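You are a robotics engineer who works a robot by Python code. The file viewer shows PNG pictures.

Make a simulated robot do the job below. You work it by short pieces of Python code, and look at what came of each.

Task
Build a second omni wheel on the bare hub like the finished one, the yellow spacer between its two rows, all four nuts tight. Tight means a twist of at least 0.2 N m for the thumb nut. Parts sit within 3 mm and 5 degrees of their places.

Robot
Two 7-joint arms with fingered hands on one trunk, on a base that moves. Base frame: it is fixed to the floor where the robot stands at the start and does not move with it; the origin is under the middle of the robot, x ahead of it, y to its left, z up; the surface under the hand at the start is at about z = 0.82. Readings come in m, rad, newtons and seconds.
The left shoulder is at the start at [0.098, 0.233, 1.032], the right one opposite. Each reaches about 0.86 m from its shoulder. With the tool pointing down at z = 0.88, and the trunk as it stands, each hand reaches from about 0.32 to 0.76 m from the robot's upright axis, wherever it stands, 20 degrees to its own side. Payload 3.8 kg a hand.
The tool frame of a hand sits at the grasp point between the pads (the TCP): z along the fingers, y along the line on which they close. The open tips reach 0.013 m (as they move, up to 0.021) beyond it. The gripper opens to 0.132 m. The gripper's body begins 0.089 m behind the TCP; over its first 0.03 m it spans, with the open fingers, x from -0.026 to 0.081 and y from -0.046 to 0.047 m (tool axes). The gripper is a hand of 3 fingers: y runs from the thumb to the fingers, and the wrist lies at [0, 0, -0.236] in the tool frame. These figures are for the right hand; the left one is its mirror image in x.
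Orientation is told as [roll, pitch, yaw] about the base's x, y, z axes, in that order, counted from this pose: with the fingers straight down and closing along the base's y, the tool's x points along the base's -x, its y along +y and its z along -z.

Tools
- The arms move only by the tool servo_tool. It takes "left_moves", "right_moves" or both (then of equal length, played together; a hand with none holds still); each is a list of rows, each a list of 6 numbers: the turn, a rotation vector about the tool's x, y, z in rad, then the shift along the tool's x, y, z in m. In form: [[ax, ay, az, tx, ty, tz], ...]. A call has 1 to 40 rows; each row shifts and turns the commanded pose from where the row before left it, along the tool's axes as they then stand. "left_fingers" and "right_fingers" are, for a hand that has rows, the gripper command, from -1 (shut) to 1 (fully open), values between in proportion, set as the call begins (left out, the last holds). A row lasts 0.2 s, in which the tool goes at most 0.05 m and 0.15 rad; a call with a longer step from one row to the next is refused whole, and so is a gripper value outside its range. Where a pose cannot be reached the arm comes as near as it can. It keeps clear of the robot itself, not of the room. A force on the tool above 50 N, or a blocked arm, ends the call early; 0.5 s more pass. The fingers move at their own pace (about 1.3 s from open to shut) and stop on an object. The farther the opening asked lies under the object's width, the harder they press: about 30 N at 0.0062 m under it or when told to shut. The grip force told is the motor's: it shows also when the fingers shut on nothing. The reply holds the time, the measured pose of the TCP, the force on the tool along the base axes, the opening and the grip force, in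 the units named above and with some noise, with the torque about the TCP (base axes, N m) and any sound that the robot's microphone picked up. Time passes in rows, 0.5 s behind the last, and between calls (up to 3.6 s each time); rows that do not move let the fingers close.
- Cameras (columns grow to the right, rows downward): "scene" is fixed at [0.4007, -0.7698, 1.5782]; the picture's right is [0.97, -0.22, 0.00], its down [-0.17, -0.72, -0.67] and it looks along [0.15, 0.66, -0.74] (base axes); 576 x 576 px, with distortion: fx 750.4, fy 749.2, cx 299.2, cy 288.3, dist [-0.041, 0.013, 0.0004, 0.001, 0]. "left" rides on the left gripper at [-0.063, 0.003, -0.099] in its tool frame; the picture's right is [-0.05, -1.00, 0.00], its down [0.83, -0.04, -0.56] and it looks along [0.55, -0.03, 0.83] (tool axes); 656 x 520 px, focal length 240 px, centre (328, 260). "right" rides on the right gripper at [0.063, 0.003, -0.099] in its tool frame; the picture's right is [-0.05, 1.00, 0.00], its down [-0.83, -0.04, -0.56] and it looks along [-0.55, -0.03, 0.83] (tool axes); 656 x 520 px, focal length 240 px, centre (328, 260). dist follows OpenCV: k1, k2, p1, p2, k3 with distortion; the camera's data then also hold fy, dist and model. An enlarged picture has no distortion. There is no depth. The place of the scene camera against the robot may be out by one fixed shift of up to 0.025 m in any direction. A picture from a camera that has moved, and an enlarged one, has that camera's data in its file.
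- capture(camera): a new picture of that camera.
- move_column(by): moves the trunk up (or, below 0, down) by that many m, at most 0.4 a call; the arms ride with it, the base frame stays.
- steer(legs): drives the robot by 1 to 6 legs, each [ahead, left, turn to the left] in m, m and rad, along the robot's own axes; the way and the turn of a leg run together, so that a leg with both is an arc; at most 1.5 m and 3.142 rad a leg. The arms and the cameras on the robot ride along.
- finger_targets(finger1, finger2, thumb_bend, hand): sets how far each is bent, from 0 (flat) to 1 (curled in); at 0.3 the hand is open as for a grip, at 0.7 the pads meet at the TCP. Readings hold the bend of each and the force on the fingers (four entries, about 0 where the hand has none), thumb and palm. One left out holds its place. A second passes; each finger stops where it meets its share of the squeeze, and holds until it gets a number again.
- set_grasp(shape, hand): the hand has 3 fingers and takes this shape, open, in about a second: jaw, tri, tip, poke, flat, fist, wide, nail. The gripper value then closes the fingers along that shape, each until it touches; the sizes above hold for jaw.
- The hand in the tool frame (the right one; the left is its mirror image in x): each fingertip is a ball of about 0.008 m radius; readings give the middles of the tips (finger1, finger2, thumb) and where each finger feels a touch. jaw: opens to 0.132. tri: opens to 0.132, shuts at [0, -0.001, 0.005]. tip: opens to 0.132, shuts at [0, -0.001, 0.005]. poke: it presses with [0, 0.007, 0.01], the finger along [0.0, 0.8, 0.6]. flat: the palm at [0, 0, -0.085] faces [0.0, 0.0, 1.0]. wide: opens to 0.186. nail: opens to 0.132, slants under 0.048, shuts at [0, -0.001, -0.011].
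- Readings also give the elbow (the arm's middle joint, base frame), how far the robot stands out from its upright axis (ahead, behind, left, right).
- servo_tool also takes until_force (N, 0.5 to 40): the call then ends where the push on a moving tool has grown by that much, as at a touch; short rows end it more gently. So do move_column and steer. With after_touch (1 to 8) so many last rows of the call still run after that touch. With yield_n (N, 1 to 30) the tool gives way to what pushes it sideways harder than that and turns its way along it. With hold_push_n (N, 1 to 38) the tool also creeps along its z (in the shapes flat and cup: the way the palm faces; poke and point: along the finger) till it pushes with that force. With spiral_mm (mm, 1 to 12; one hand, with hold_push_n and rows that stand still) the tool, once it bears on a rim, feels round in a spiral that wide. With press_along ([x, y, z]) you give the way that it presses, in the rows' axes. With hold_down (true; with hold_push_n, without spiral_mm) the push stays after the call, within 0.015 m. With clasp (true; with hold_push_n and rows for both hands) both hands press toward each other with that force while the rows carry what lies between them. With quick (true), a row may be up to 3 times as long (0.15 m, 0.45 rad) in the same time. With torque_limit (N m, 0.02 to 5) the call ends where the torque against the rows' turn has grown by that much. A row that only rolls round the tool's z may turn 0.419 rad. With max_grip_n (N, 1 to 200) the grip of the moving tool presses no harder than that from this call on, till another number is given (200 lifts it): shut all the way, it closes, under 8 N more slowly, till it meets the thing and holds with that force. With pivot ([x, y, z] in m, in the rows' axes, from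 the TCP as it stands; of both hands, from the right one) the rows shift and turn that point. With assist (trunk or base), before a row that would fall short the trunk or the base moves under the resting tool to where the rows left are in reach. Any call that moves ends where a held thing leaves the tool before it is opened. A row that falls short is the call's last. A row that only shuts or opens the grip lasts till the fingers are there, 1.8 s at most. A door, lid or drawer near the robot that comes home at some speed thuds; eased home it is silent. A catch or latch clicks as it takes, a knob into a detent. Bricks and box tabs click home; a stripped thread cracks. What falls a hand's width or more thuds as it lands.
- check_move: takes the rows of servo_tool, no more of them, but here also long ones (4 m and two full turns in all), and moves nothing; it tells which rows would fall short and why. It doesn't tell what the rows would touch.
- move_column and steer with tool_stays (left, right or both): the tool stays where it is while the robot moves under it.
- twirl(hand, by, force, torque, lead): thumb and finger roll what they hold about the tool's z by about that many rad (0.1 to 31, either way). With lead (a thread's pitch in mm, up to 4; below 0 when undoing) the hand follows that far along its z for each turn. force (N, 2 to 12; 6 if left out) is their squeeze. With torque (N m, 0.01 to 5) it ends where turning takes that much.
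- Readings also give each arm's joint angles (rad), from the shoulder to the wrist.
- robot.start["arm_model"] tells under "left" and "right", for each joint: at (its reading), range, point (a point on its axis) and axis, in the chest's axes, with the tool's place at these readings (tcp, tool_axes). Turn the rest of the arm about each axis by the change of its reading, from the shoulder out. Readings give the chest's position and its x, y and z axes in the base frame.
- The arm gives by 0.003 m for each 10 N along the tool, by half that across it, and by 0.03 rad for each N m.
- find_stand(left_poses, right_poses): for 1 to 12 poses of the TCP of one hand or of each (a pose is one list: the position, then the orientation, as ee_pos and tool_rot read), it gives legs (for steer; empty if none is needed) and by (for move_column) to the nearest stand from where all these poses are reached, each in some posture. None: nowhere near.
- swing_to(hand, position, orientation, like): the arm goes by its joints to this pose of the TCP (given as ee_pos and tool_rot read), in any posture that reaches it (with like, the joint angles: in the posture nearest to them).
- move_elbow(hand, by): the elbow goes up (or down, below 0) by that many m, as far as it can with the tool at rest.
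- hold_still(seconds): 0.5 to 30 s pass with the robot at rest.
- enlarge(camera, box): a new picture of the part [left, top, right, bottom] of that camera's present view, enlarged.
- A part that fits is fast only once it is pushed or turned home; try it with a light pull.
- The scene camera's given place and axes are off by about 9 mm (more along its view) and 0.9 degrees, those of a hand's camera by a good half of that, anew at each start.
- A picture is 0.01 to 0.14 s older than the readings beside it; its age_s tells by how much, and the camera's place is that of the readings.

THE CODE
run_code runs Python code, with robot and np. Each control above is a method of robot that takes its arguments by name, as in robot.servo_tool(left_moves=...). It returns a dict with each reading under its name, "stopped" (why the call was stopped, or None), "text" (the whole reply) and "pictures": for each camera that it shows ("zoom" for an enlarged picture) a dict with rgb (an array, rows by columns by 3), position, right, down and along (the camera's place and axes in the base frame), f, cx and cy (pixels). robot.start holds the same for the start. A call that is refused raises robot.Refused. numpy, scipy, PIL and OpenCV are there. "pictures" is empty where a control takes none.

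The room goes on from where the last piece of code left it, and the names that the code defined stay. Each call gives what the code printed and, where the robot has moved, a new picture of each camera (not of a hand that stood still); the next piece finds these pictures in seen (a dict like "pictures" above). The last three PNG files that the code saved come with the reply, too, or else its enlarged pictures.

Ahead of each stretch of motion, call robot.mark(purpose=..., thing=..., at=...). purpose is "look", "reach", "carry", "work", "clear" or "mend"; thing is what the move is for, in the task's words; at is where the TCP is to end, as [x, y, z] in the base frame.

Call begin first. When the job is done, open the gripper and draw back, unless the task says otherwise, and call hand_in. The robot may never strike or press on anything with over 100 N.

Request:
begin()

```text
The code runs in /workdir/runs/start0.
time: 0.0
left_ee_pos: [0.3703, 0.0281, 0.9875]
left_tool_rot: [0.001, 0.0, 0.0]
left_contact_force: [-0.1, 0.0, -0.2]
left_wrist_torque: [-0.05, -0.04, 0.01]
left_width: 0.1319
left_finger_force: 0.0
left_shape: jaw
left_bend: [0.3, 0.3, 0.3]
left_finger forces: [0.0, 0.1, 0.0, 0.1, 0.0, 0.0]
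left_fingertips: [[-0.0125, 0.0738, 0.0055], [0.012, 0.0743, 0.005], [-0.0005, -0.0753, 0.0036]]
left_joint angles: [2.176, 0.761, -0.834, 1.977, -1.196, 1.976, 0.246]
left_elbow: [0.4074, 0.2964, 1.0958]
right_ee_pos: [0.3202, -0.3012, 1.1477]
right_tool_rot: [-0.001, 0.001, -0.003]
right_contact_force: [-0.9, 0.4, 0.1]
right_wrist_torque: [-0.02, -0.03, 0.03]
right_width: 0.1319
right_finger_force: 0.0
right_shape: jaw
right_bend: [0.3, 0.3, 0.3]
right_finger forces: [0.1, 0.1, 0.0, 0.0, 0.0, 0.0]
right_fingertips: [[0.012, 0.0747, 0.0051], [-0.0124, 0.0737, 0.0048], [-0.0001, -0.0744, 0.0035]]
right_joint angles: [0.789, 2.396, 0.456, 1.744, -0.597, 1.953, 2.267]
right_elbow: [0.1057, -0.4609, 1.2484]
trunk travel left (down, up): [-0.325, 0.157]
robot x, y, heading: [0.0017, -0.0023, -0.003]
stands out: [0.476, 0.283, 0.363, 0.54]
chest position: [0.0508, -0.0004, 1.0249]
chest axes: [[0.8578, 0.0, -0.514], [0.0, 1.0, 0.0], [0.514, 0.0, 0.8578]]
at 0 s; pictures: scene, right, left
```

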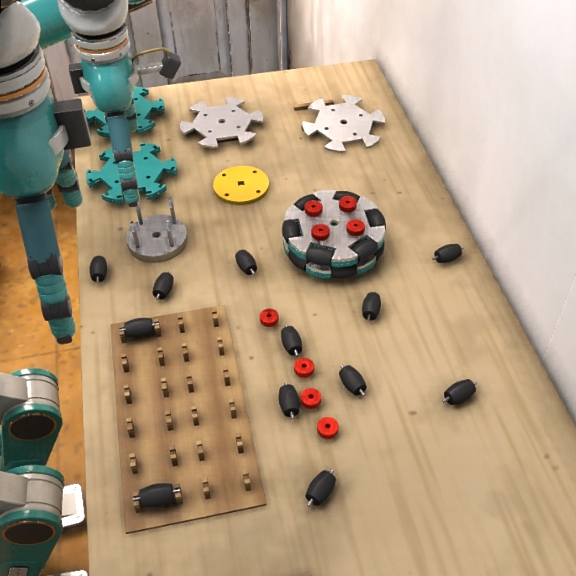

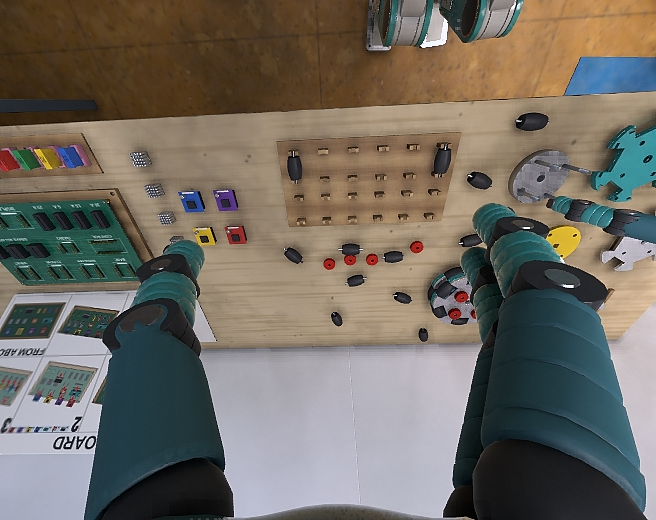

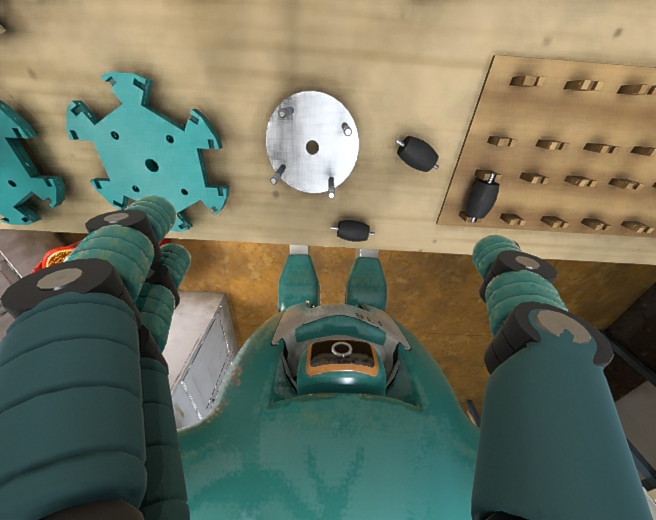

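```python
import numpy as np, cv2, json
from PIL import Image
print(robot.start.keys())
for k,v in robot.start['pictures'].items():
    print(k,{a:b for a,b in v.items() if a!='rgb'})
print(robot.start['arm_model'])
z1=robot.enlarge(camera='scene',box=[270,170,400,300])
z2=robot.enlarge(camera='scene',box=[70,70,280,280])
z3=robot.enlarge(camera='scene',box=[170,70,400,230])
print(z1['text'])
```

```text
dict_keys(['stopped', 'text', 'time', 'left_ee_pos', 'left_tool_rot', 'left_contact_force', 'left_wrist_torque', 'left_width', 'left_finger_force', 'left_shape', 'left_bend', 'left_finger forces', 'left_fingertips', 'left_joint angles', 'left_elbow', 'right_ee_pos', 'right_tool_rot', 'right_contact_force', 'right_wrist_torque', 'right_width', 'right_finger_force', 'right_shape', 'right_bend', 'right_finger forces', 'right_fingertips', 'right_joint angles', 'right_elbow', 'trunk travel left (down, up)', 'robot x, y, heading', 'stands out', 'chest position', 'chest axes', 'pictures', 'arm_model'])
scene {'position': array([ 0.4007, -0.7698,  1.5782]), 'right': array([ 0.9744, -0.2248,  0.    ]), 'down': array([-0.1661, -0.7201, -0.6737]), 'along': array([ 0.1514,  0.6565, -0.739 ]), 'f': 750.4, 'cx': 299.2, 'cy': 288.3, 'fy': 749.2, 'dist': array([-0.041 ,  0.013 ,  0.0004,  0.001 ,  0.    ]), 'model': 'radial', 'age_s': 0.036}
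right {'position': array([ 0.2576, -0.2978,  1.2472]), 'right': array([5.100e-02, 9.987e-01, 5.000e-04]), 'down': array([ 0.8303, -0.0427,  0.5556]), 'along': array([ 0.5549, -0.028 , -0.8314]), 'f': 240.4, 'cx': 328.0, 'cy': 260.0, 'age_s': 0.039}
left {'position': array([0.434 , 0.0325, 1.087 ]), 'right': array([ 5.170e-02, -9.986e-01,  8.000e-04]), 'down': array([-0.8307, -0.0426,  0.5551]), 'along': array([-0.5543, -0.0293, -0.8318]), 'f': 240.4, 'cx': 328.0, 'cy': 260.0, 'age_s': 0.03}
{'left': {'at': [2.17712, 0.76079, -0.83444, 1.97781, -1.19607, 1.97624, 0.24539], 'range': [[-1.15192, 2.96706], [-0.40143, 2.56563], [-2.56563, 2.56563], [0.03491, 2.51327], [-2.86234, 2.86234], [-2.00713, 2.00713], [-3.00197, 3.00197]], 'point': [[0.02, 0.1739, 0.0], [0.0368, 0.2334, 0.0306], [0.108, 0.2599, 0.0905], [0.2708, 0.2965, 0.2453], [0.2519, 0.2091, 0.2894], [0.1721, 0.0287, 0.3346], [0.2004, 0.0287, 0.2875]], 'axis': [[0.0, -0.9553, -0.2955], [-0.5699, -0.2428, 0.785], [-0.7361, -0.2739, -0.6191], [0.6676, -0.4451, -0.5969], [0.3943, 0.8914, -0.2237], [0.8321, -0.2429, 0.4986], [-0.514, 0.0001, 0.8578]], 'slides': [False, False, False, False, False, False, False], 'tcp': [0.2936, 0.0287, 0.1319], 'tool_axes': [[-0.8578, -0.0001, -0.514], [0.0, 1.0, -0.0001], [0.514, -0.0001, -0.8578]]}, 'right': {'at': [0.78959, 2.39686, 0.45518, 1.74289, -0.5962, 1.95337, 2.26806], 'range': [[-1.15192, 2.96706], [-0.40143, 2.56563], [-2.56563, 2.56563], [0.03491, 2.51327], [-2.86234, 2.86234], [-2.00713, 2.00713], [-3.00197, 3.00197]], 'point': [[0.02, -0.1739, 0.0], [0.0345, -0.2411, 0.0058], [0.0, -0.3109, 0.0632], [-0.0698, -0.4596, 0.2207], [-0.0385, -0.4216, 0.3074], [0.0461, -0.3012, 0.4463], [0.0744, -0.3012, 0.3992]], 'axis': [[0.0, -0.9553, 0.2955], [-0.7041, -0.2098, -0.6784],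 [-0.3566, -0.7216, 0.5934], [-0.8611, 0.5002, 0.0909], [0.4181, 0.595, 0.6864], [-0.5501, 0.7672, -0.33], [0.5146, 0.0001, -0.8574]], 'slides': [False, False, False, False, False, False, False], 'tcp': [0.1677, -0.3011, 0.2437], 'tool_axes': [[-0.8574, 0.0009, -0.5146], [0.0007, 1.0, 0.0006], [0.5146, 0.0001, -0.8574]]}}
4.42 times; it has an f, cx and cy of its own
at 0 s; pictures: 002_zoom.png, 003_zoom.png, 004_zoom.png
```

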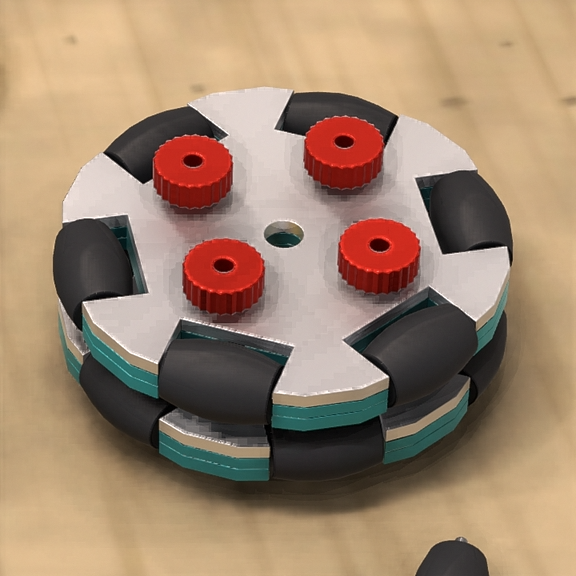

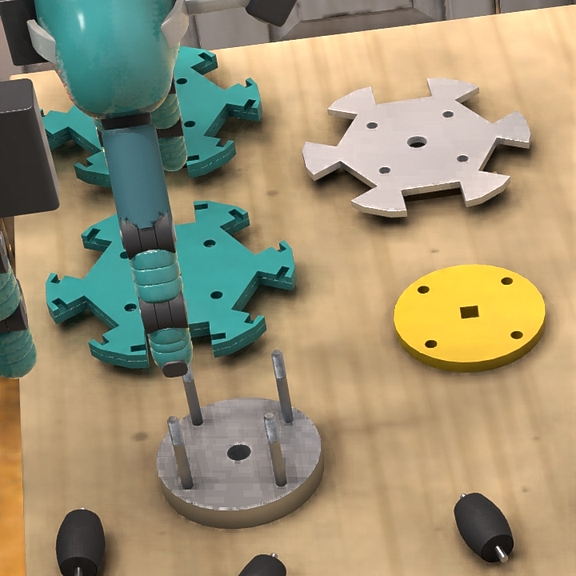

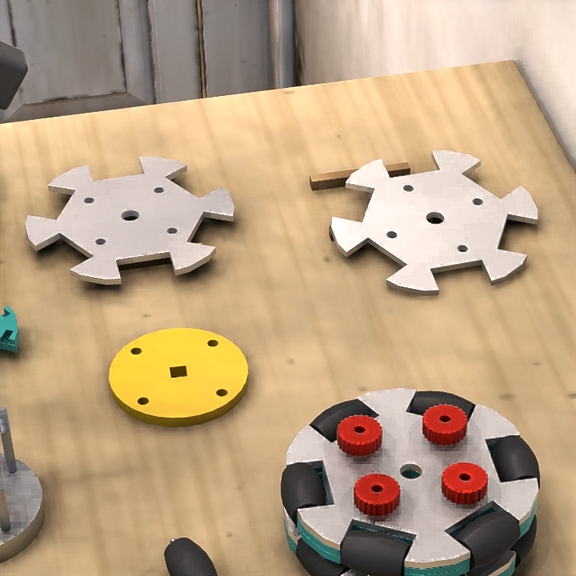

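```python
z1=robot.enlarge(camera='left',box=[250,70,390,210])
z2=robot.enlarge(camera='left',box=[50,60,240,250])
z3=robot.enlarge(camera='left',box=[380,100,520,240])
print(z1['pictures']['zoom'].keys())
print({a:b for a,b in z1['pictures']['zoom'].items() if a!='rgb'}, z1['pictures']['zoom']['rgb'].shape)
```

```text
dict_keys(['position', 'right', 'down', 'along', 'f', 'cx', 'cy', 'age_s', 'rgb'])
{'position': array([0.434 , 0.0325, 1.087 ]), 'right': array([ 5.170e-02, -9.986e-01,  8.000e-04]), 'down': array([-0.8307, -0.0426,  0.5551]), 'along': array([-0.5543, -0.0293, -0.8318]), 'f': 892.9, 'cx': 357.7, 'cy': 705.7, 'age_s': 0.03} (520, 656, 3)
at 0 s; pictures: 005_zoom.png, 006_zoom.png, 007_zoom.png
```

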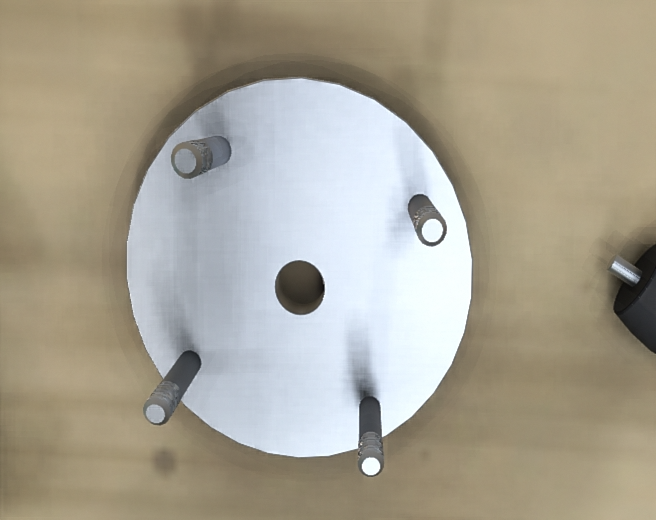

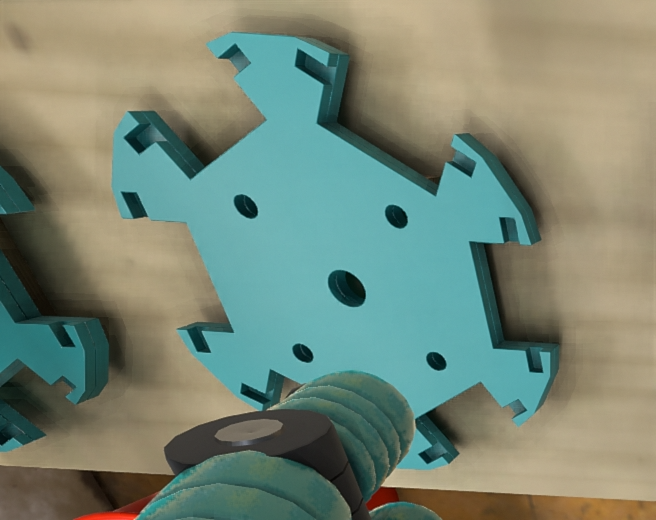

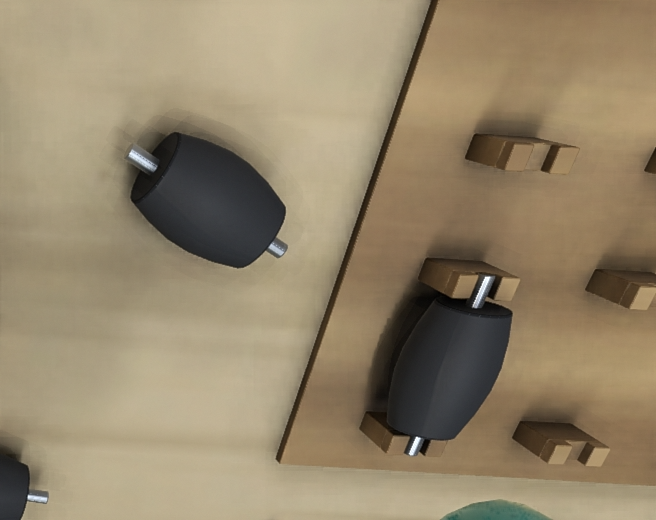

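```python
z1=robot.enlarge(camera='scene',box=[100,295,230,425])
z2=robot.enlarge(camera='scene',box=[245,300,385,440])
z3=robot.enlarge(camera='scene',box=[110,440,230,560])
```

```text
at 0 s; pictures: 008_zoom.png, 009_zoom.png, 010_zoom.png
```

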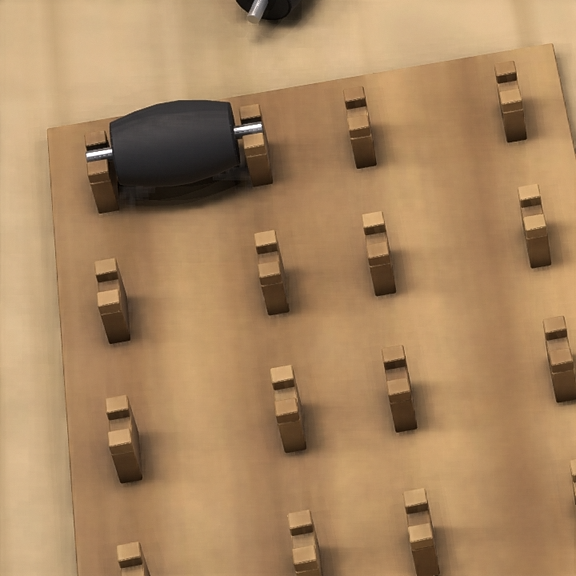

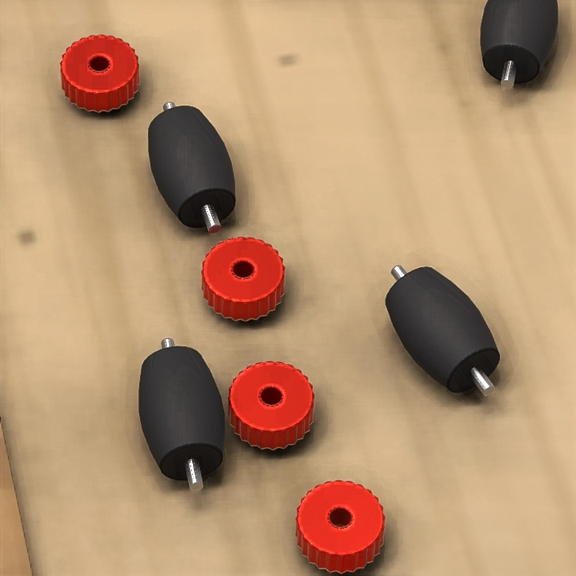

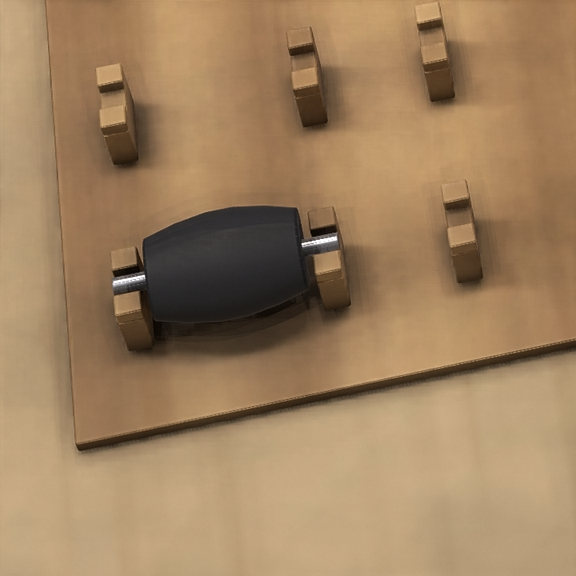

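```python
from scipy.spatial.transform import Rotation as Rot
from scipy.optimize import least_squares
def ray(cam,u,v):
    fy=cam.get('fy',cam['f'])
    x=(u-cam['cx'])/cam['f']; y=(v-cam['cy'])/fy
    if 'dist' in cam and cam['dist'] is not None and np.any(cam['dist']):
        K=np.array([[cam['f'],0,cam['cx']],[0,fy,cam['cy']],[0,0,1]])
        x,y=cv2.undistortPoints(np.array([[[u,v]]],float),K,np.array(cam['dist'],float))[0,0]
    d=np.array(cam['along'])+x*np.array(cam['right'])+y*np.array(cam['down'])
    return np.array(cam['position'],float),d/np.linalg.norm(d)
def bp(cam,u,v,z):
    o,d=ray(cam,u,v); return o+d*(z-o[2])/d[2]
def proj(cam,P):
    P=np.atleast_2d(np.array(P,float))-cam['position']
    X=P@cam['right'];Y=P@cam['down'];Z=P@cam['along']
    x=X/Z;y=Y/Z
    if 'dist' in cam and cam['dist'] is not None and np.any(cam['dist']):
        k1,k2,p1,p2,k3=cam['dist'];r2=x*x+y*y;s=1+k1*r2+k2*r2**2+k3*r2**3
        x,y=x*s+2*p1*x*y+p2*(r2+2*x*x), y*s+p1*(r2+2*y*y)+2*p2*x*y
    return np.stack([cam['cx']+cam['f']*x,cam['cy']+cam.get('fy',cam['f'])*y],1)
def tri(obs):
    A=np.zeros((3,3));b=np.zeros(3)
    for cam,u,v in obs:
        o,d=ray(cam,u,v);M=np.eye(3)-np.outer(d,d);A+=M;b+=M@o
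    p=np.linalg.solve(A,b)
    return p,[float(np.linalg.norm(np.cross(p-ray(c,u,v)[0],ray(c,u,v)[1]))) for c,u,v in obs]
np.set_printoptions(precision=4,suppress=True,linewidth=160)
S0=robot.start['pictures']
def zoom(cam,box):
    return robot.enlarge(camera=cam,box=list(box))['pictures']['zoom']
za=zoom('scene',[285,80,395,170])
zb=zoom('scene',[175,80,275,170])
zc=zoom('right',[490,90,656,290])
print(tri([(S0['scene'],157,235.5),(S0['left'],312.5,147.5),(S0['right'],540,178)]))
```

```text
(array([0.3855, 0.0477, 0.8303]), [0.009595928375291234, 0.008936534771989328, 0.006725972684032495])
at 0 s; pictures: 011_zoom.png, 012_zoom.png, 013_zoom.png
```

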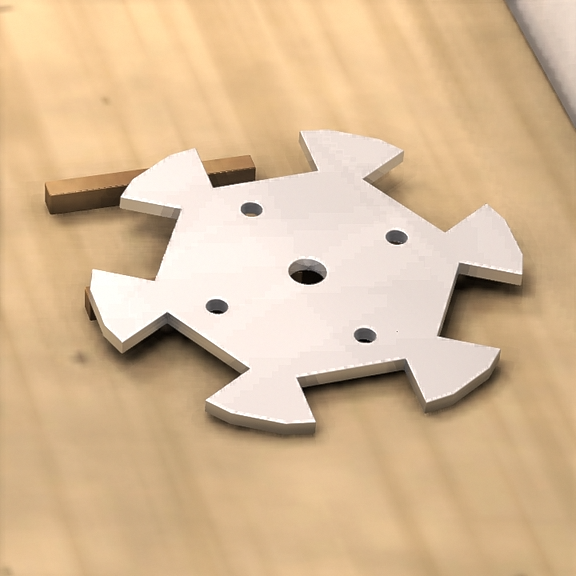

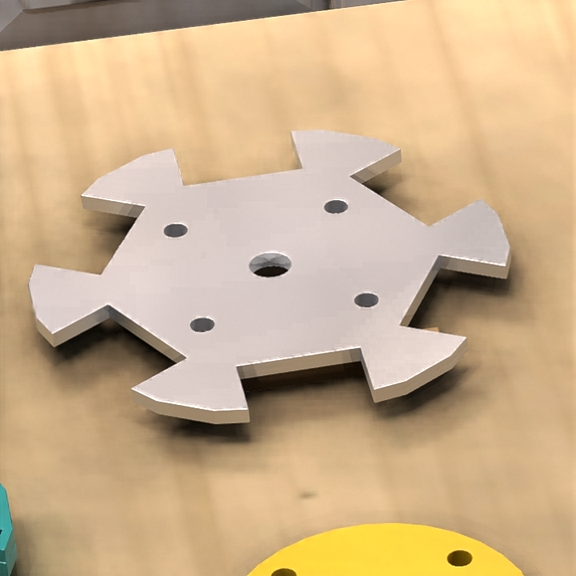

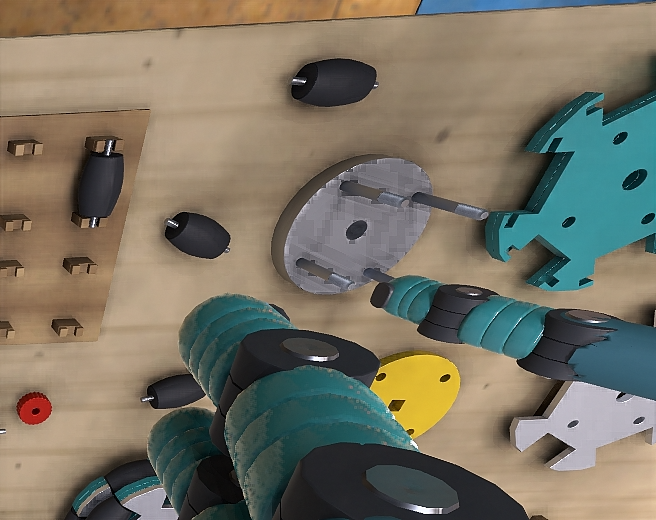

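```python
Lh=zoom('left',[250,70,390,210])
Lc=zoom('left',[50,60,240,250])
Lr=zoom('left',[380,100,520,240])
for zt in (0.828,0.832):
    print('z',zt)
    base=[bp(Lh,*p,zt) for p in [(217,151),(419,206),(370,406),(190,361)]]
    print(np.array(base), bp(Lh,300,287.5,zt))
    print([np.linalg.norm(base[i]-base[(i+1)%4]) for i in range(4)])
    print('dia',np.linalg.norm(bp(Lh,127,262,zt)-bp(Lh,472,270,zt)), 'hole',np.linalg.norm(bp(Lh,275,287,zt)-bp(Lh,325,287,zt)))
for zt in (0.865,0.870,0.875,0.88):
    tips=[bp(Lh,*p,zt) for p in [(185,161),(432,231),(371,466),(154,413)]]
    print(zt,np.array(tips)[:,:2].ravel(),[round(np.linalg.norm(tips[i]-tips[(i+1)%4]),4) for i in range(4)])
zt=0.836
H=[bp(Lc,*p,zt) for p in [(246,206),(396,216),(436,361),(303,353),(346,288)]]
print(np.array(H),[round(np.linalg.norm(H[i]-H[(i+1)%4]),4) for i in range(4)])
c=H[4]
for p in [(266,120),(191,179),(187,222),(232,331),(317,122),(437,195),(470,241),(493,348),(481,382),(207,43),(127,111),(122,218),(332,54),(453,136),(532,244),(552,350),(514,422),(179,328)]:
    q=bp(Lc,*p,zt)-c; print(p,q[:2],round(np.hypot(*q[:2]),4),round(np.degrees(np.arctan2(q[1],q[0])),1))
for h in H[:4]:
    q=h-c;print(round(np.hypot(*q[:2]),4),round(np.degrees(np.arctan2(q[1],q[0])),1))
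```

```text
z 0.828
[[0.4238 0.0665 0.828 ]
 [0.4145 0.0157 0.828 ]
 [0.3641 0.0252 0.828 ]
 [0.3738 0.0757 0.828 ]] [0.394  0.0456 0.828 ]
[np.float64(0.05162609993266285), np.float64(0.05131313981077065), np.float64(0.05147766016058516), np.float64(0.05087112609554605)]
dia 0.09048879115015951 hole 0.01327813771800777
z 0.832
[[0.4239 0.066  0.832 ]
 [0.4148 0.016  0.832 ]
 [0.3652 0.0253 0.832 ]
 [0.3747 0.0751 0.832 ]] [0.3946 0.0454 0.832 ]
[np.float64(0.050828785647988525), np.float64(0.0505206588870522), np.float64(0.050682638382043316), np.float64(0.050085471638471935)]
dia 0.08909128086212616 hole 0.013073069954023084
0.865 [0.4231 0.0685 0.4127 0.0148 0.3592 0.0251 0.3697 0.079 ] [np.float64(0.0547), np.float64(0.0544), np.float64(0.0549), np.float64(0.0544)]
0.87 [0.4233 0.0677 0.4131 0.0152 0.3609 0.0253 0.3711 0.078 ] [np.float64(0.0535), np.float64(0.0532), np.float64(0.0537), np.float64(0.0532)]
0.875 [0.4236 0.0669 0.4136 0.0156 0.3626 0.0254 0.3726 0.0769] [np.float64(0.0522), np.float64(0.052), np.float64(0.0525), np.float64(0.052)]
0.88 [0.4238 0.0661 0.4141 0.016  0.3642 0.0256 0.374  0.0759] [np.float64(0.051), np.float64(0.0508), np.float64(0.0512), np.float64(0.0508)]
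[[0.3961 0.229  0.836 ]
 [0.3957 0.179  0.836 ]
 [0.3453 0.1794 0.836 ]
 [0.3458 0.2293 0.836 ]
 [0.3708 0.2045 0.836 ]] [np.float64(0.05), np.float64(0.0504), np.float64(0.05), np.float64(0.0503)]
(266, 120) [0.0508 0.0074] 0.0514 8.3
(191, 179) [0.0326 0.0393] 0.0511 50.3
(187, 222) [0.0193 0.047 ] 0.0508 67.7
(232, 331) [-0.0179  0.0482] 0.0514 110.4
(317, 122) [ 0.0511 -0.0087] 0.0518 -9.6
(437, 195) [ 0.0321 -0.0413] 0.0523 -52.2
(470, 241) [ 0.0182 -0.0488] 0.0521 -69.6
(493, 348) [-0.0193 -0.0482] 0.0519 -111.8
(481, 382) [-0.0331 -0.0404] 0.0522 -129.3
(207, 43) [0.0699 0.017 ] 0.072 13.6
(127, 111) [0.051  0.0504] 0.0717 44.7
(122, 218) [0.0194 0.0687] 0.0714 74.2
(332, 54) [ 0.0692 -0.0199] 0.072 -16.0
(453, 136) [ 0.0495 -0.0512] 0.0712 -45.9
(532, 244) [ 0.0183 -0.0703] 0.0726 -75.4
(552, 350) [-0.0189 -0.0705] 0.073 -105.0
(514, 422) [-0.0494 -0.0498] 0.0701 -134.8
(179, 328) [-0.0178  0.0675] 0.0698 104.7
0.0353 44.1
0.0356 -45.7
0.0358 -135.5
0.0352 135.2
at 0 s; pictures: 014_zoom.png, 015_zoom.png, 016_zoom.png
```

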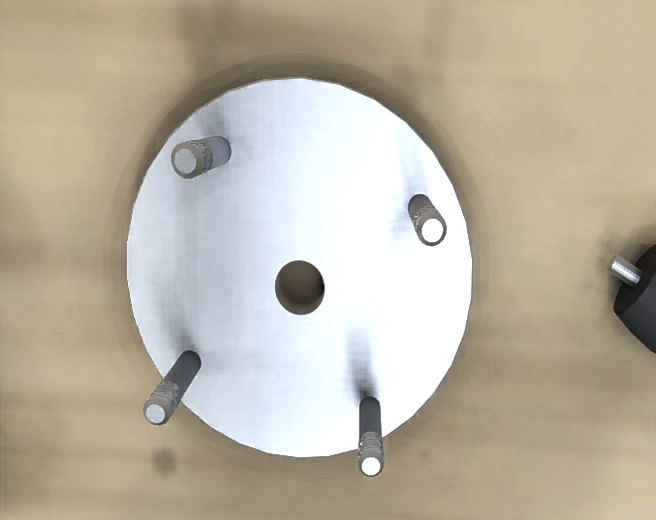

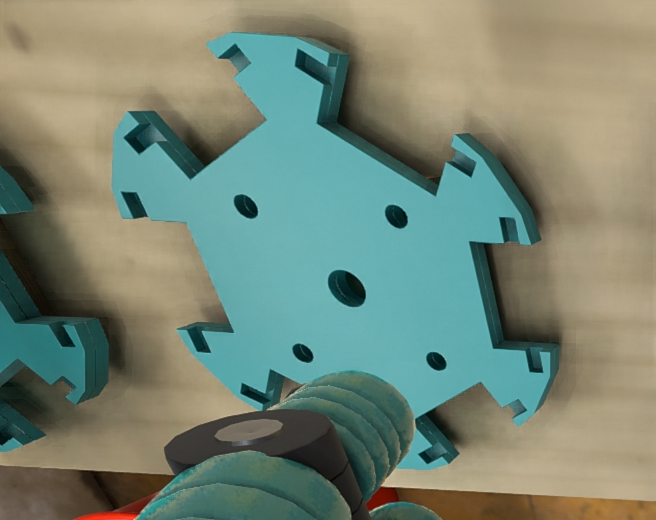

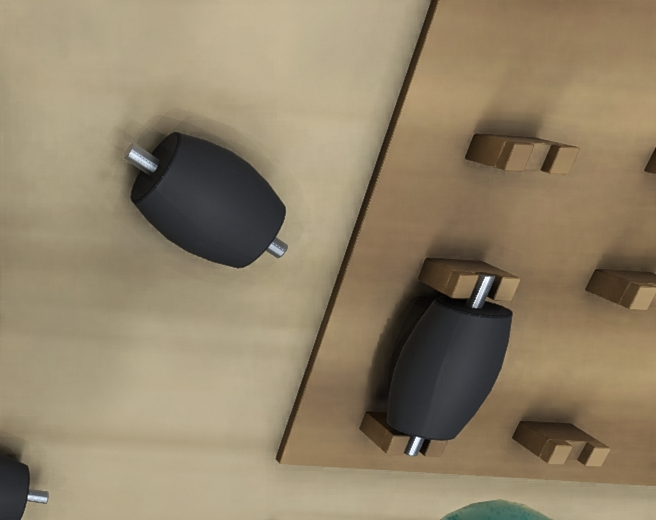

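```python
sc=S0['scene']
rol_px={'a':(98,268),'b':(163,286),'c':(246,262),'d':(372,305),'e':(448,253),'f':(291,340),'g':(353,380),'h':(289,400),'i':(460,391),'j':(321,487),'k':(139,328),'l':(157,495)}
rol_r={'a':(531,121),'b':(479,180),'c':(471,240),'d':(402,298),'e':(423,335),'f':(393,257),'g':(355,280),'h':(350,249),'i':(337,319),'j':(293,255),'k':(442,160),'l':(294,167)}
for k in rol_px:
    z=0.832 if k not in 'kl' else 0.845
    print(k,bp(sc,*rol_px[k],z),bp(S0['right'],*rol_r[k],z))
print('a left',bp(S0['left'],353,231,0.832),'b left',bp(S0['left'],417,153.5,0.832),'k left',bp(S0['left'],482,198,0.845))
for n,p,z in [('hub',(157,235.5),.832),('car1',(132,172),.836),('car2',(126,112),.836),('cov1',(221.8,121.3),.832),('cov2',(343.7,122),.83),('spacer',(241.2,183.5),.828),('wheel',(334,222.5),.872),('n1',(269,315.5),.83),('n2',(304,365.3),.83),('n3',(311,396),.83),('n4',(327.7,425.6),.83)]:
    print(n,bp(sc,*p,z))
z1=zoom('left',[320,200,390,260]); z2=zoom('left',[0,90,110,240]); z3=zoom('right',[100,220,260,380])
```

```text
a [ 0.2906 -0.0071  0.832 ] [0.3001 0.0049 0.832 ]
b [ 0.3751 -0.0614  0.832 ] [ 0.3845 -0.0471  0.832 ]
c [ 0.4926 -0.042   0.832 ] [ 0.5019 -0.0282  0.832 ]
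d [ 0.6404 -0.1576  0.832 ] [ 0.6496 -0.1455  0.832 ]
e [ 0.7728 -0.0883  0.832 ] [ 0.784  -0.0748  0.832 ]
f [ 0.5235 -0.191   0.832 ] [ 0.5342 -0.1776  0.832 ]
g [ 0.5832 -0.2682  0.832 ] [ 0.5906 -0.2552  0.832 ]
h [ 0.5014 -0.2791  0.832 ] [ 0.5104 -0.2661  0.832 ]
i [ 0.7038 -0.3127  0.832 ] [ 0.712  -0.2985  0.832 ]
j [ 0.5109 -0.3971  0.832 ] [ 0.5187 -0.3828  0.832 ]
k [ 0.3383 -0.1392  0.845 ] [ 0.3461 -0.1224  0.845 ]
l [ 0.3371 -0.374   0.845 ] [ 0.3447 -0.3565  0.845 ]
a left [ 0.3067 -0.0038  0.832 ] b left [ 0.3944 -0.0575  0.832 ] k left [ 0.3578 -0.1309  0.845 ]
hub [0.377  0.0397 0.832 ]
car1 [0.3531 0.1889 0.836 ]
car2 [0.3553 0.3557 0.836 ]
cov1 [0.5119 0.2965 0.832 ]
cov2 [0.7134 0.2505 0.83  ]
spacer [0.5162 0.1319 0.828 ]
wheel [ 0.6201 -0.0329  0.872 ]
n1 [ 0.5047 -0.1432  0.83  ]
n2 [ 0.5308 -0.2319  0.83  ]
n3 [ 0.5285 -0.2781  0.83  ]
n4 [ 0.5377 -0.3224  0.83  ]
at 0 s; pictures: 017_zoom.png, 018_zoom.png, 019_zoom.png
```

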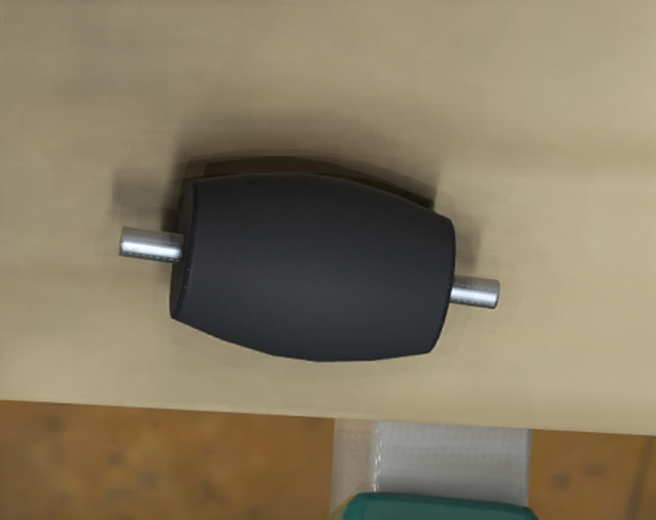

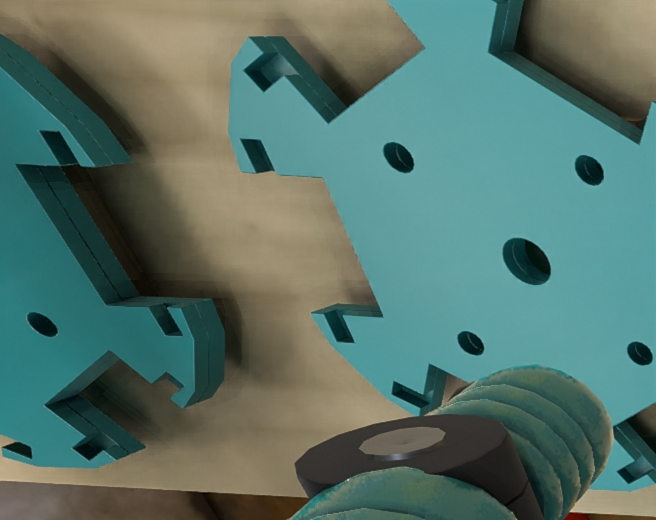

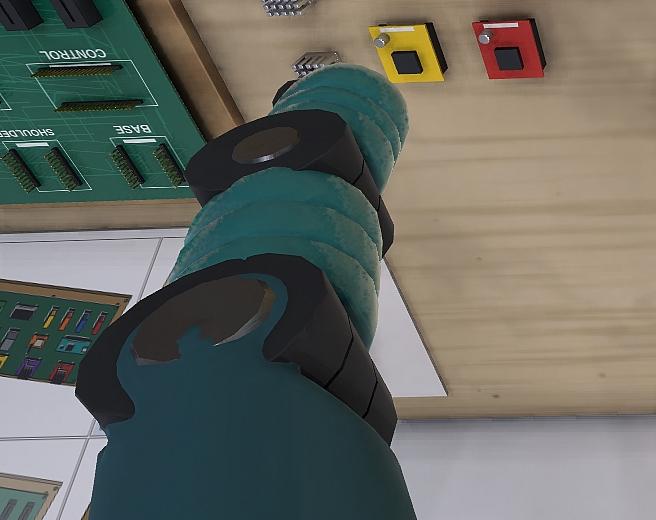

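```python
R0=np.diag([-1.,1.,-1.])
def RM(rpy): return Rot.from_euler('xyz',rpy).as_matrix()@R0
def RPY(R): return Rot.from_matrix(R@R0).as_euler('xyz')
def Ryaw(deg): return RM([0,0,np.radians(deg)])
last=robot.start
def pose(h,r=None):
    r=r or last
    return np.array(r[h+'_ee_pos'],float),RM(r[h+'_tool_rot'])
def rows_from(poses,p,R):
    rows=[]
    for q,Q in poses:
        rows.append(list(Rot.from_matrix(R.T@Q).as_rotvec())+list(R.T@(q-p)))
        p,R=q,Q
    return [[float(x) for x in r] for r in rows]
def chk(h,poses,start=None):
    p,R=start or pose(h)
    return robot.check_move(**{h+'_moves':rows_from(poses,p,R)})
for yaw in (30,-30,90,-90):
    r=chk('left',[(np.array([0.371,0.2045,0.90]),Ryaw(yaw)),(np.array([0.371,0.2045,0.833]),Ryaw(yaw)),(np.array([0.371,0.2045,0.91]),Ryaw(yaw)),(np.array([0.394,0.045,0.91]),Ryaw(yaw-10)),(np.array([0.394,0.045,0.836]),Ryaw(yaw-10))])
    print(yaw,r['text'])
print(r.keys())
for i in range(3):
    c=robot.capture(camera='left'); print(c['text'],{a:b for a,b in c['pictures']['left'].items() if a!='rgb'})
```

```text
30 every row is in reach
left fingertips at the last pose, as now bent (base frame): [[0.38, 0.119, 0.831], [0.358, 0.111, 0.831], [0.42, -0.025, 0.832]]
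-30 every row is in reach
left fingertips at the last pose, as now bent (base frame): [[0.451, 0.094, 0.831], [0.433, 0.11, 0.831], [0.346, -0.012, 0.832]]
90 every row is in reach
left fingertips at the last pose, as now bent (base frame): [[0.324, 0.07, 0.831], [0.319, 0.046, 0.831], [0.468, 0.032, 0.832]]
-90 every row is in reach
left fingertips at the last pose, as now bent (base frame): [[0.465, 0.021, 0.831], [0.469, 0.044, 0.831], [0.321, 0.058, 0.832]]
dict_keys(['stopped', 'text', 'every row is in reach', 'left fingertips at the last pose, as now bent (base frame)', 'pictures'])
taken {'position': array([0.434 , 0.0325, 1.087 ]), 'right': array([ 0.0517, -0.9986,  0.0008]), 'down': array([-0.8307, -0.0426,  0.5551]), 'along': array([-0.5543, -0.0293, -0.8318]), 'f': 240.4, 'cx': 328.0, 'cy': 260.0, 'age_s': 0.03}
taken {'position': array([0.434 , 0.0325, 1.087 ]), 'right': array([ 0.0517, -0.9986,  0.0008]), 'down': array([-0.8307, -0.0426,  0.5551]), 'along': array([-0.5543, -0.0293, -0.8318]), 'f': 240.4, 'cx': 328.0, 'cy': 260.0, 'age_s': 0.03}
taken {'position': array([0.434 , 0.0325, 1.087 ]), 'right': array([ 0.0517, -0.9986,  0.0008]), 'down': array([-0.8307, -0.0426,  0.5551]), 'along': array([-0.5543, -0.0293, -0.8318]), 'f': 240.4, 'cx': 328.0, 'cy': 260.0, 'age_s': 0.03}
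at 0 s; pictures: scene
```

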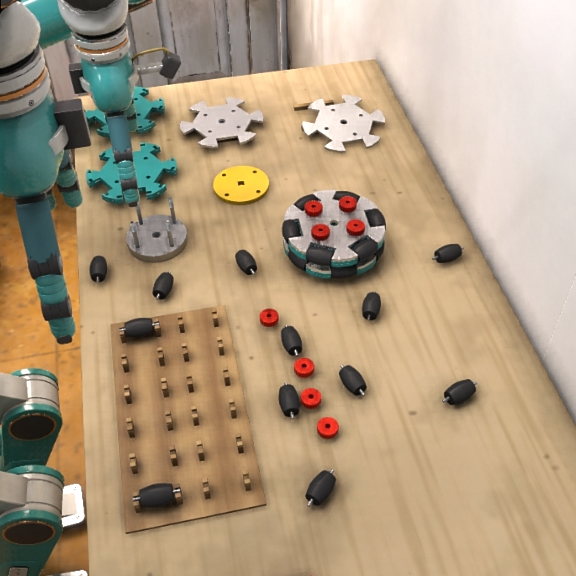

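```python
LOG=[]
def st2R(s): return Rot.from_euler('z',s[3]).as_matrix()@R0@Rot.from_rotvec([s[4],s[5],0]).as_matrix()
YAW={'left':0.,'right':0.}
def R2st(p,R,near):
    z=R[:,2]
    # R = Rz(yaw) R0 exp([tx,ty,0]) : twist-swing split
    q=Rot.from_matrix(R@R0).as_quat()
    yaw=2*np.arctan2(q[2],q[3]); yaw=near+(yaw-near+np.pi)%(2*np.pi)-np.pi
    v=Rot.from_matrix((Rot.from_euler('z',yaw).as_matrix()@R0).T@R).as_rotvec()
    return np.array([*p,yaw,v[0],v[1]])
def state(h):
    p,R=pose(h); s=R2st(p,R,YAW[h]); YAW[h]=s[3]; return s
def ST(x,y,z,yaw,tx=0,ty=0): return np.array([x,y,z,np.radians(yaw),np.radians(tx),np.radians(ty)])
def dense(W,blend):
    W=[np.array(w,float) for w in W]; out=[W[0]]
    for i in range(1,len(W)-1):
        a,b,c=W[i-1],W[i],W[i+1]
        la=np.linalg.norm((b-a)[:3]);lc=np.linalg.norm((c-b)[:3])
        bl=blend[i-1] if hasattr(blend,'__len__') else blend
        fa=min(0.5,bl/max(la,1e-6));fc=min(0.5,bl/max(lc,1e-6))
        A=b+(a-b)*fa;C=b+(c-b)*fc
        for t in np.linspace(0,1,21): out.append((1-t)**2*A+2*t*(1-t)*b+t*t*C)
    out.append(W[-1]); return np.array(out)
def timing(D,v,w):
    d=np.diff(D,axis=0)
    c=np.maximum(np.linalg.norm(d[:,:3],axis=1)/v,np.linalg.norm(d[:,3:],axis=1)/w)+1e-9
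    return np.concatenate([[0],np.cumsum(c)])
def sample(D,C,n):
    t=np.linspace(0,1,401); r=min(0.5,2.5/n)
    vel=np.clip(np.minimum(t,1-t)/r,0,1); s=np.cumsum(vel); s=(s-s[0])/(s[-1]-s[0])
    u=np.interp(np.arange(1,n+1)/n,t,s)*C[-1]
    return np.stack([np.interp(u,C,D[:,j]) for j in range(6)],1)
def nrows(C):
    L=C[-1]; return int(max(1,np.ceil(L+2.5 if L>2.5 else 2*L)))
def plan(ways,v=0.04,w=0.14,blend=0.03,nmin=1):
    P={}
    for h,W in ways.items():
        D=dense([state(h)]+list(W),blend); P[h]=(D,timing(D,v,w))
    n=max([nmin]+[nrows(C) for D,C in P.values()])
    out={}
    for h,(D,C) in P.items():
        S=sample(D,C,n); s0=D[0]
        out[h+'_moves']=rows_from([(s[:3],st2R(s)) for s in S],s0[:3],st2R(s0))
    return out
def upd(r):
    global last
    last=r; LOG.append({k:v for k,v in r.items() if k!='pictures'}); return r
def show(h,r=None):
    r=r or last; s=state(h)
    print(h,'pos',s[:3],'yaw/tx/ty',np.degrees(s[3:]).round(2),'F',r[h+'_contact_force'],'T',r[h+'_wrist_torque'],'w',r[h+'_width'],'grip',r[h+'_finger_force'],'stop',r['stopped'])
def go(ways,v=0.04,w=0.14,blend=0.03,nmin=1,still=0,check=True,**kw):
    m=plan(ways,v,w,blend,nmin)
    for k in m: m[k]=m[k]+[[0.]*6]*still
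    n=len(next(iter(m.values())))
    if check:
        for i in range(0,1):
            c=robot.check_move(**{k:x[:40] for k,x in m.items()})
            if not c['text'].startswith('every row is in reach'): raise RuntimeError(c['text'])
    for i in range(0,n,40):
        r=upd(robot.servo_tool(**{k:x[i:i+40] for k,x in m.items()},**kw))
        if r['stopped']: break
    for h,W in ways.items():
        if not r['stopped']: YAW[h]=W[-1][3]
        show(h)
    return r
robot.mark(purpose='reach',thing='first teal carrier plate',at=[0.371,0.2045,0.90])
r=upd(robot.set_grasp(shape='wide',hand='left'))
print(r['left_fingertips'],r['left_width'])
r=go({'left':[ST(0.371,0.2045,0.905,90)]})
print(r['text'])
print({a:b for a,b in r['pictures']['left'].items() if a!='rgb'})
```

```text
[[-0.0119, 0.1013, -0.0124], [0.0125, 0.1021, -0.0109], [0.0001, -0.1016, -0.0149]] 0.1845
left pos [0.3715 0.2056 0.9043] yaw/tx/ty [90.3   0.11 -0.06] F [0.0, 0.9, 0.1] T [0.0, 0.01, 0.0] w 0.1845 grip 0.1 stop None
time: 4.1
left_ee_pos: [0.3715, 0.2056, 0.9043]
left_tool_rot: [-0.002, -0.001, 1.576]
left_contact_force: [0.0, 0.9, 0.1]
left_wrist_torque: [0.0, 0.01, 0.0]
left_width: 0.1845
left_finger_force: 0.1
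left_shape: wide
left_bend: [0.03, 0.03, 0.0]
left_finger forces: [0.1, 0.0, 0.1, 0.0, 0.0, 0.1]
left_fingertips: [[-0.0119, 0.1013, -0.0124], [0.0125, 0.1021, -0.0109], [0.0001, -0.1013, -0.0157]]
left_joint angles: [2.112, 1.51, -1.152, 2.349, -1.19, 1.618, 1.358]
left_elbow: [0.2798, 0.4874, 1.1142]
right_ee_pos: [0.3203, -0.3013, 1.1477]
right_tool_rot: [-0.001, 0.001, -0.003]
right_contact_force: [0.0, -1.1, -0.2]
right_wrist_torque: [-0.01, 0.02, 0.02]
right_width: 0.1319
right_finger_force: 0.1
right_shape: jaw
right_bend: [0.3, 0.3, 0.3]
right_finger forces: [0.0, 0.1, 0.0, 0.0, 0.1, 0.0]
right_fingertips: [[0.012, 0.0747, 0.0051], [-0.0124, 0.0737, 0.0048], [-0.0001, -0.0744, 0.0035]]
right_joint angles: [0.789, 2.395, 0.454, 1.745, -0.597, 1.951, 2.269]
right_elbow: [0.1048, -0.4629, 1.2526]
left joints allow a turn about the tool's z of: [4.363, -1.571]
trunk travel left (down, up): [-0.325, 0.157]
robot x, y, heading: [0.0017, -0.0023, -0.003]
stands out: [0.486, 0.283, 0.553, 0.54]
chest position: [0.0508, 0.0011, 1.0263]
chest axes: [[0.8582, 0.0, -0.5132], [0.0, 1.0, 0.0], [0.5132, 0.0, 0.8582]]
Traceback (most recent call last):
  File "code8", line 72, in <module>
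    print({a:b for a,b in r['pictures']['left'].items() if a!='rgb'})
                          ~~~~~~~~~~~~~^^^^^^^^
KeyError: 'left'
at 4 s; pictures: scene, left
```

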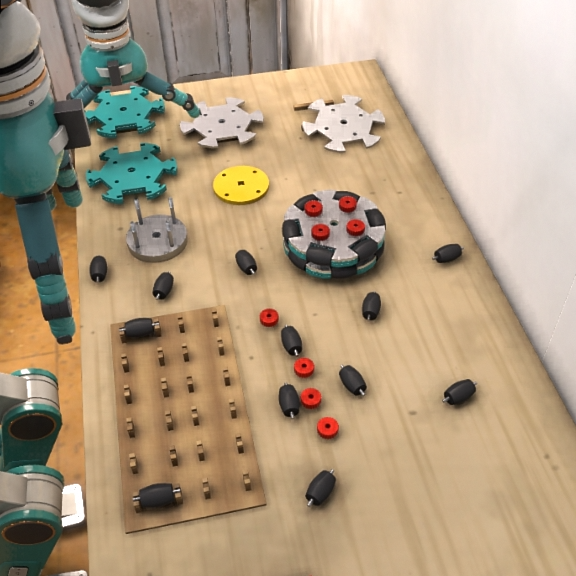

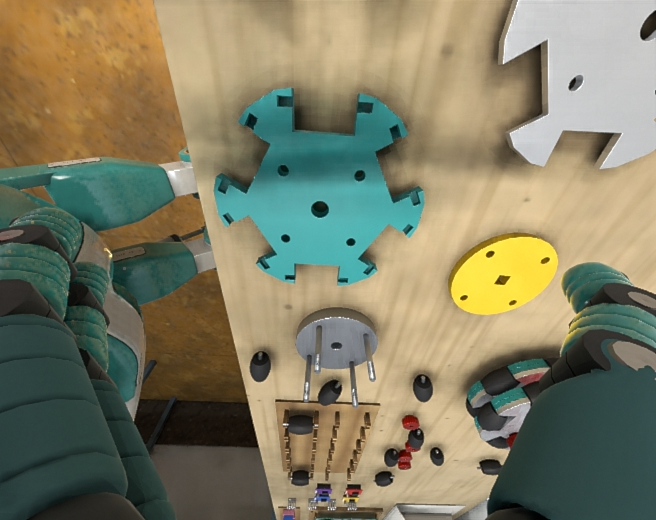

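```python
def cap(c): return robot.capture(camera=c)['pictures'][c]
V1=cap('left'); print({a:b for a,b in V1.items() if a!='rgb'})
def mount(cam,p,R):
    return R.T@(cam['position']-p), R.T@np.stack([cam['right'],cam['down'],cam['along']],1)
print(mount(V1,*pose('left'))); print(mount(S0['left'],*pose('left',robot.start))); print(mount(S0['right'],*pose('right',robot.start)))
V1c=zoom('left',[205,80,435,295]); V1h=zoom('left',[285,300,395,410]); V1s=zoom('left',[440,225,570,325])
```

```text
{'position': array([0.3687, 0.2666, 1.003 ]), 'right': array([0.9985, 0.0555, 0.0022]), 'down': array([ 0.045 , -0.831 ,  0.5545]), 'along': array([ 0.0326, -0.5536, -0.8322]), 'f': 240.4, 'cx': 328.0, 'cy': 260.0, 'age_s': 0.047}
(array([-0.0611,  0.0023, -0.0986]), array([[-0.0503,  0.8307,  0.5546],
       [-0.9988, -0.0418, -0.0281],
       [-0.0002, -0.5552,  0.8317]]))
(array([-0.0637,  0.0045, -0.0995]), array([[-0.0517,  0.8307,  0.5543],
       [-0.9986, -0.042 , -0.0301],
       [-0.0018, -0.5551,  0.8318]]))
(array([ 0.0627,  0.0031, -0.0994]), array([[-0.048 , -0.8299, -0.5558],
       [ 0.9988, -0.0408, -0.0255],
       [-0.0015, -0.5564,  0.8309]]))
at 4 s; pictures: 033_zoom.png, 034_zoom.png, 035_zoom.png
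```

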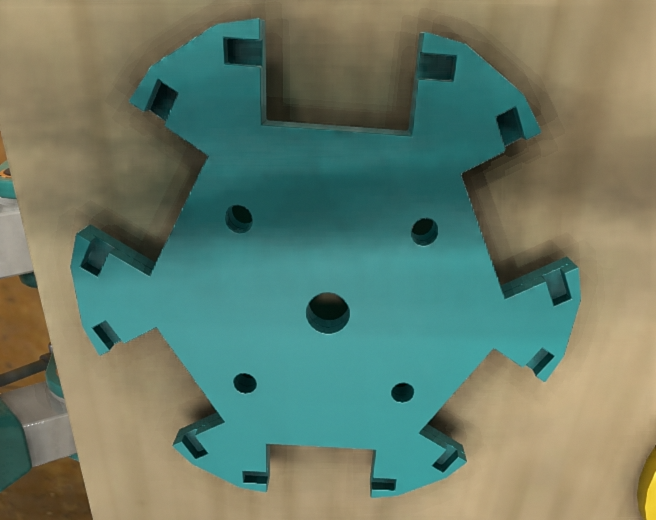

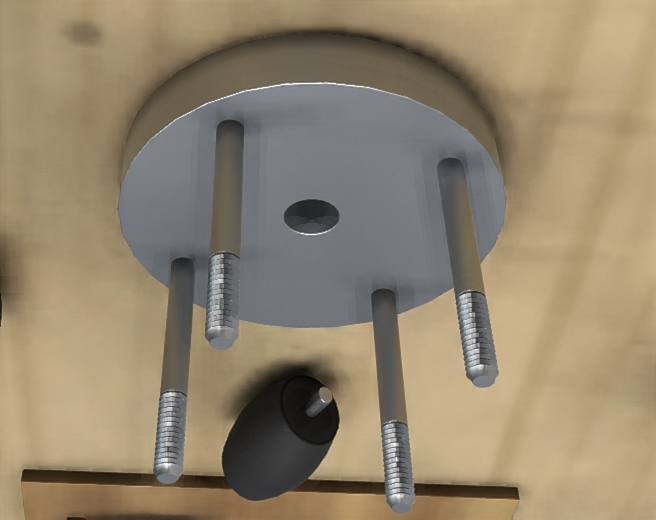

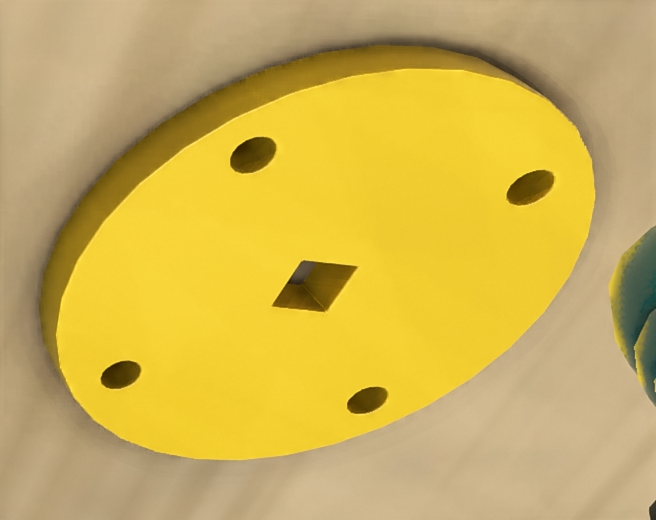

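```python
V1w=zoom('left',[455,350,565,455]); Sc1=zoom('scene',[80,130,190,230]); Sc2=zoom('scene',[70,20,220,150])
```

```text
at 4 s; pictures: 036_zoom.png, 037_zoom.png, 038_zoom.png
```

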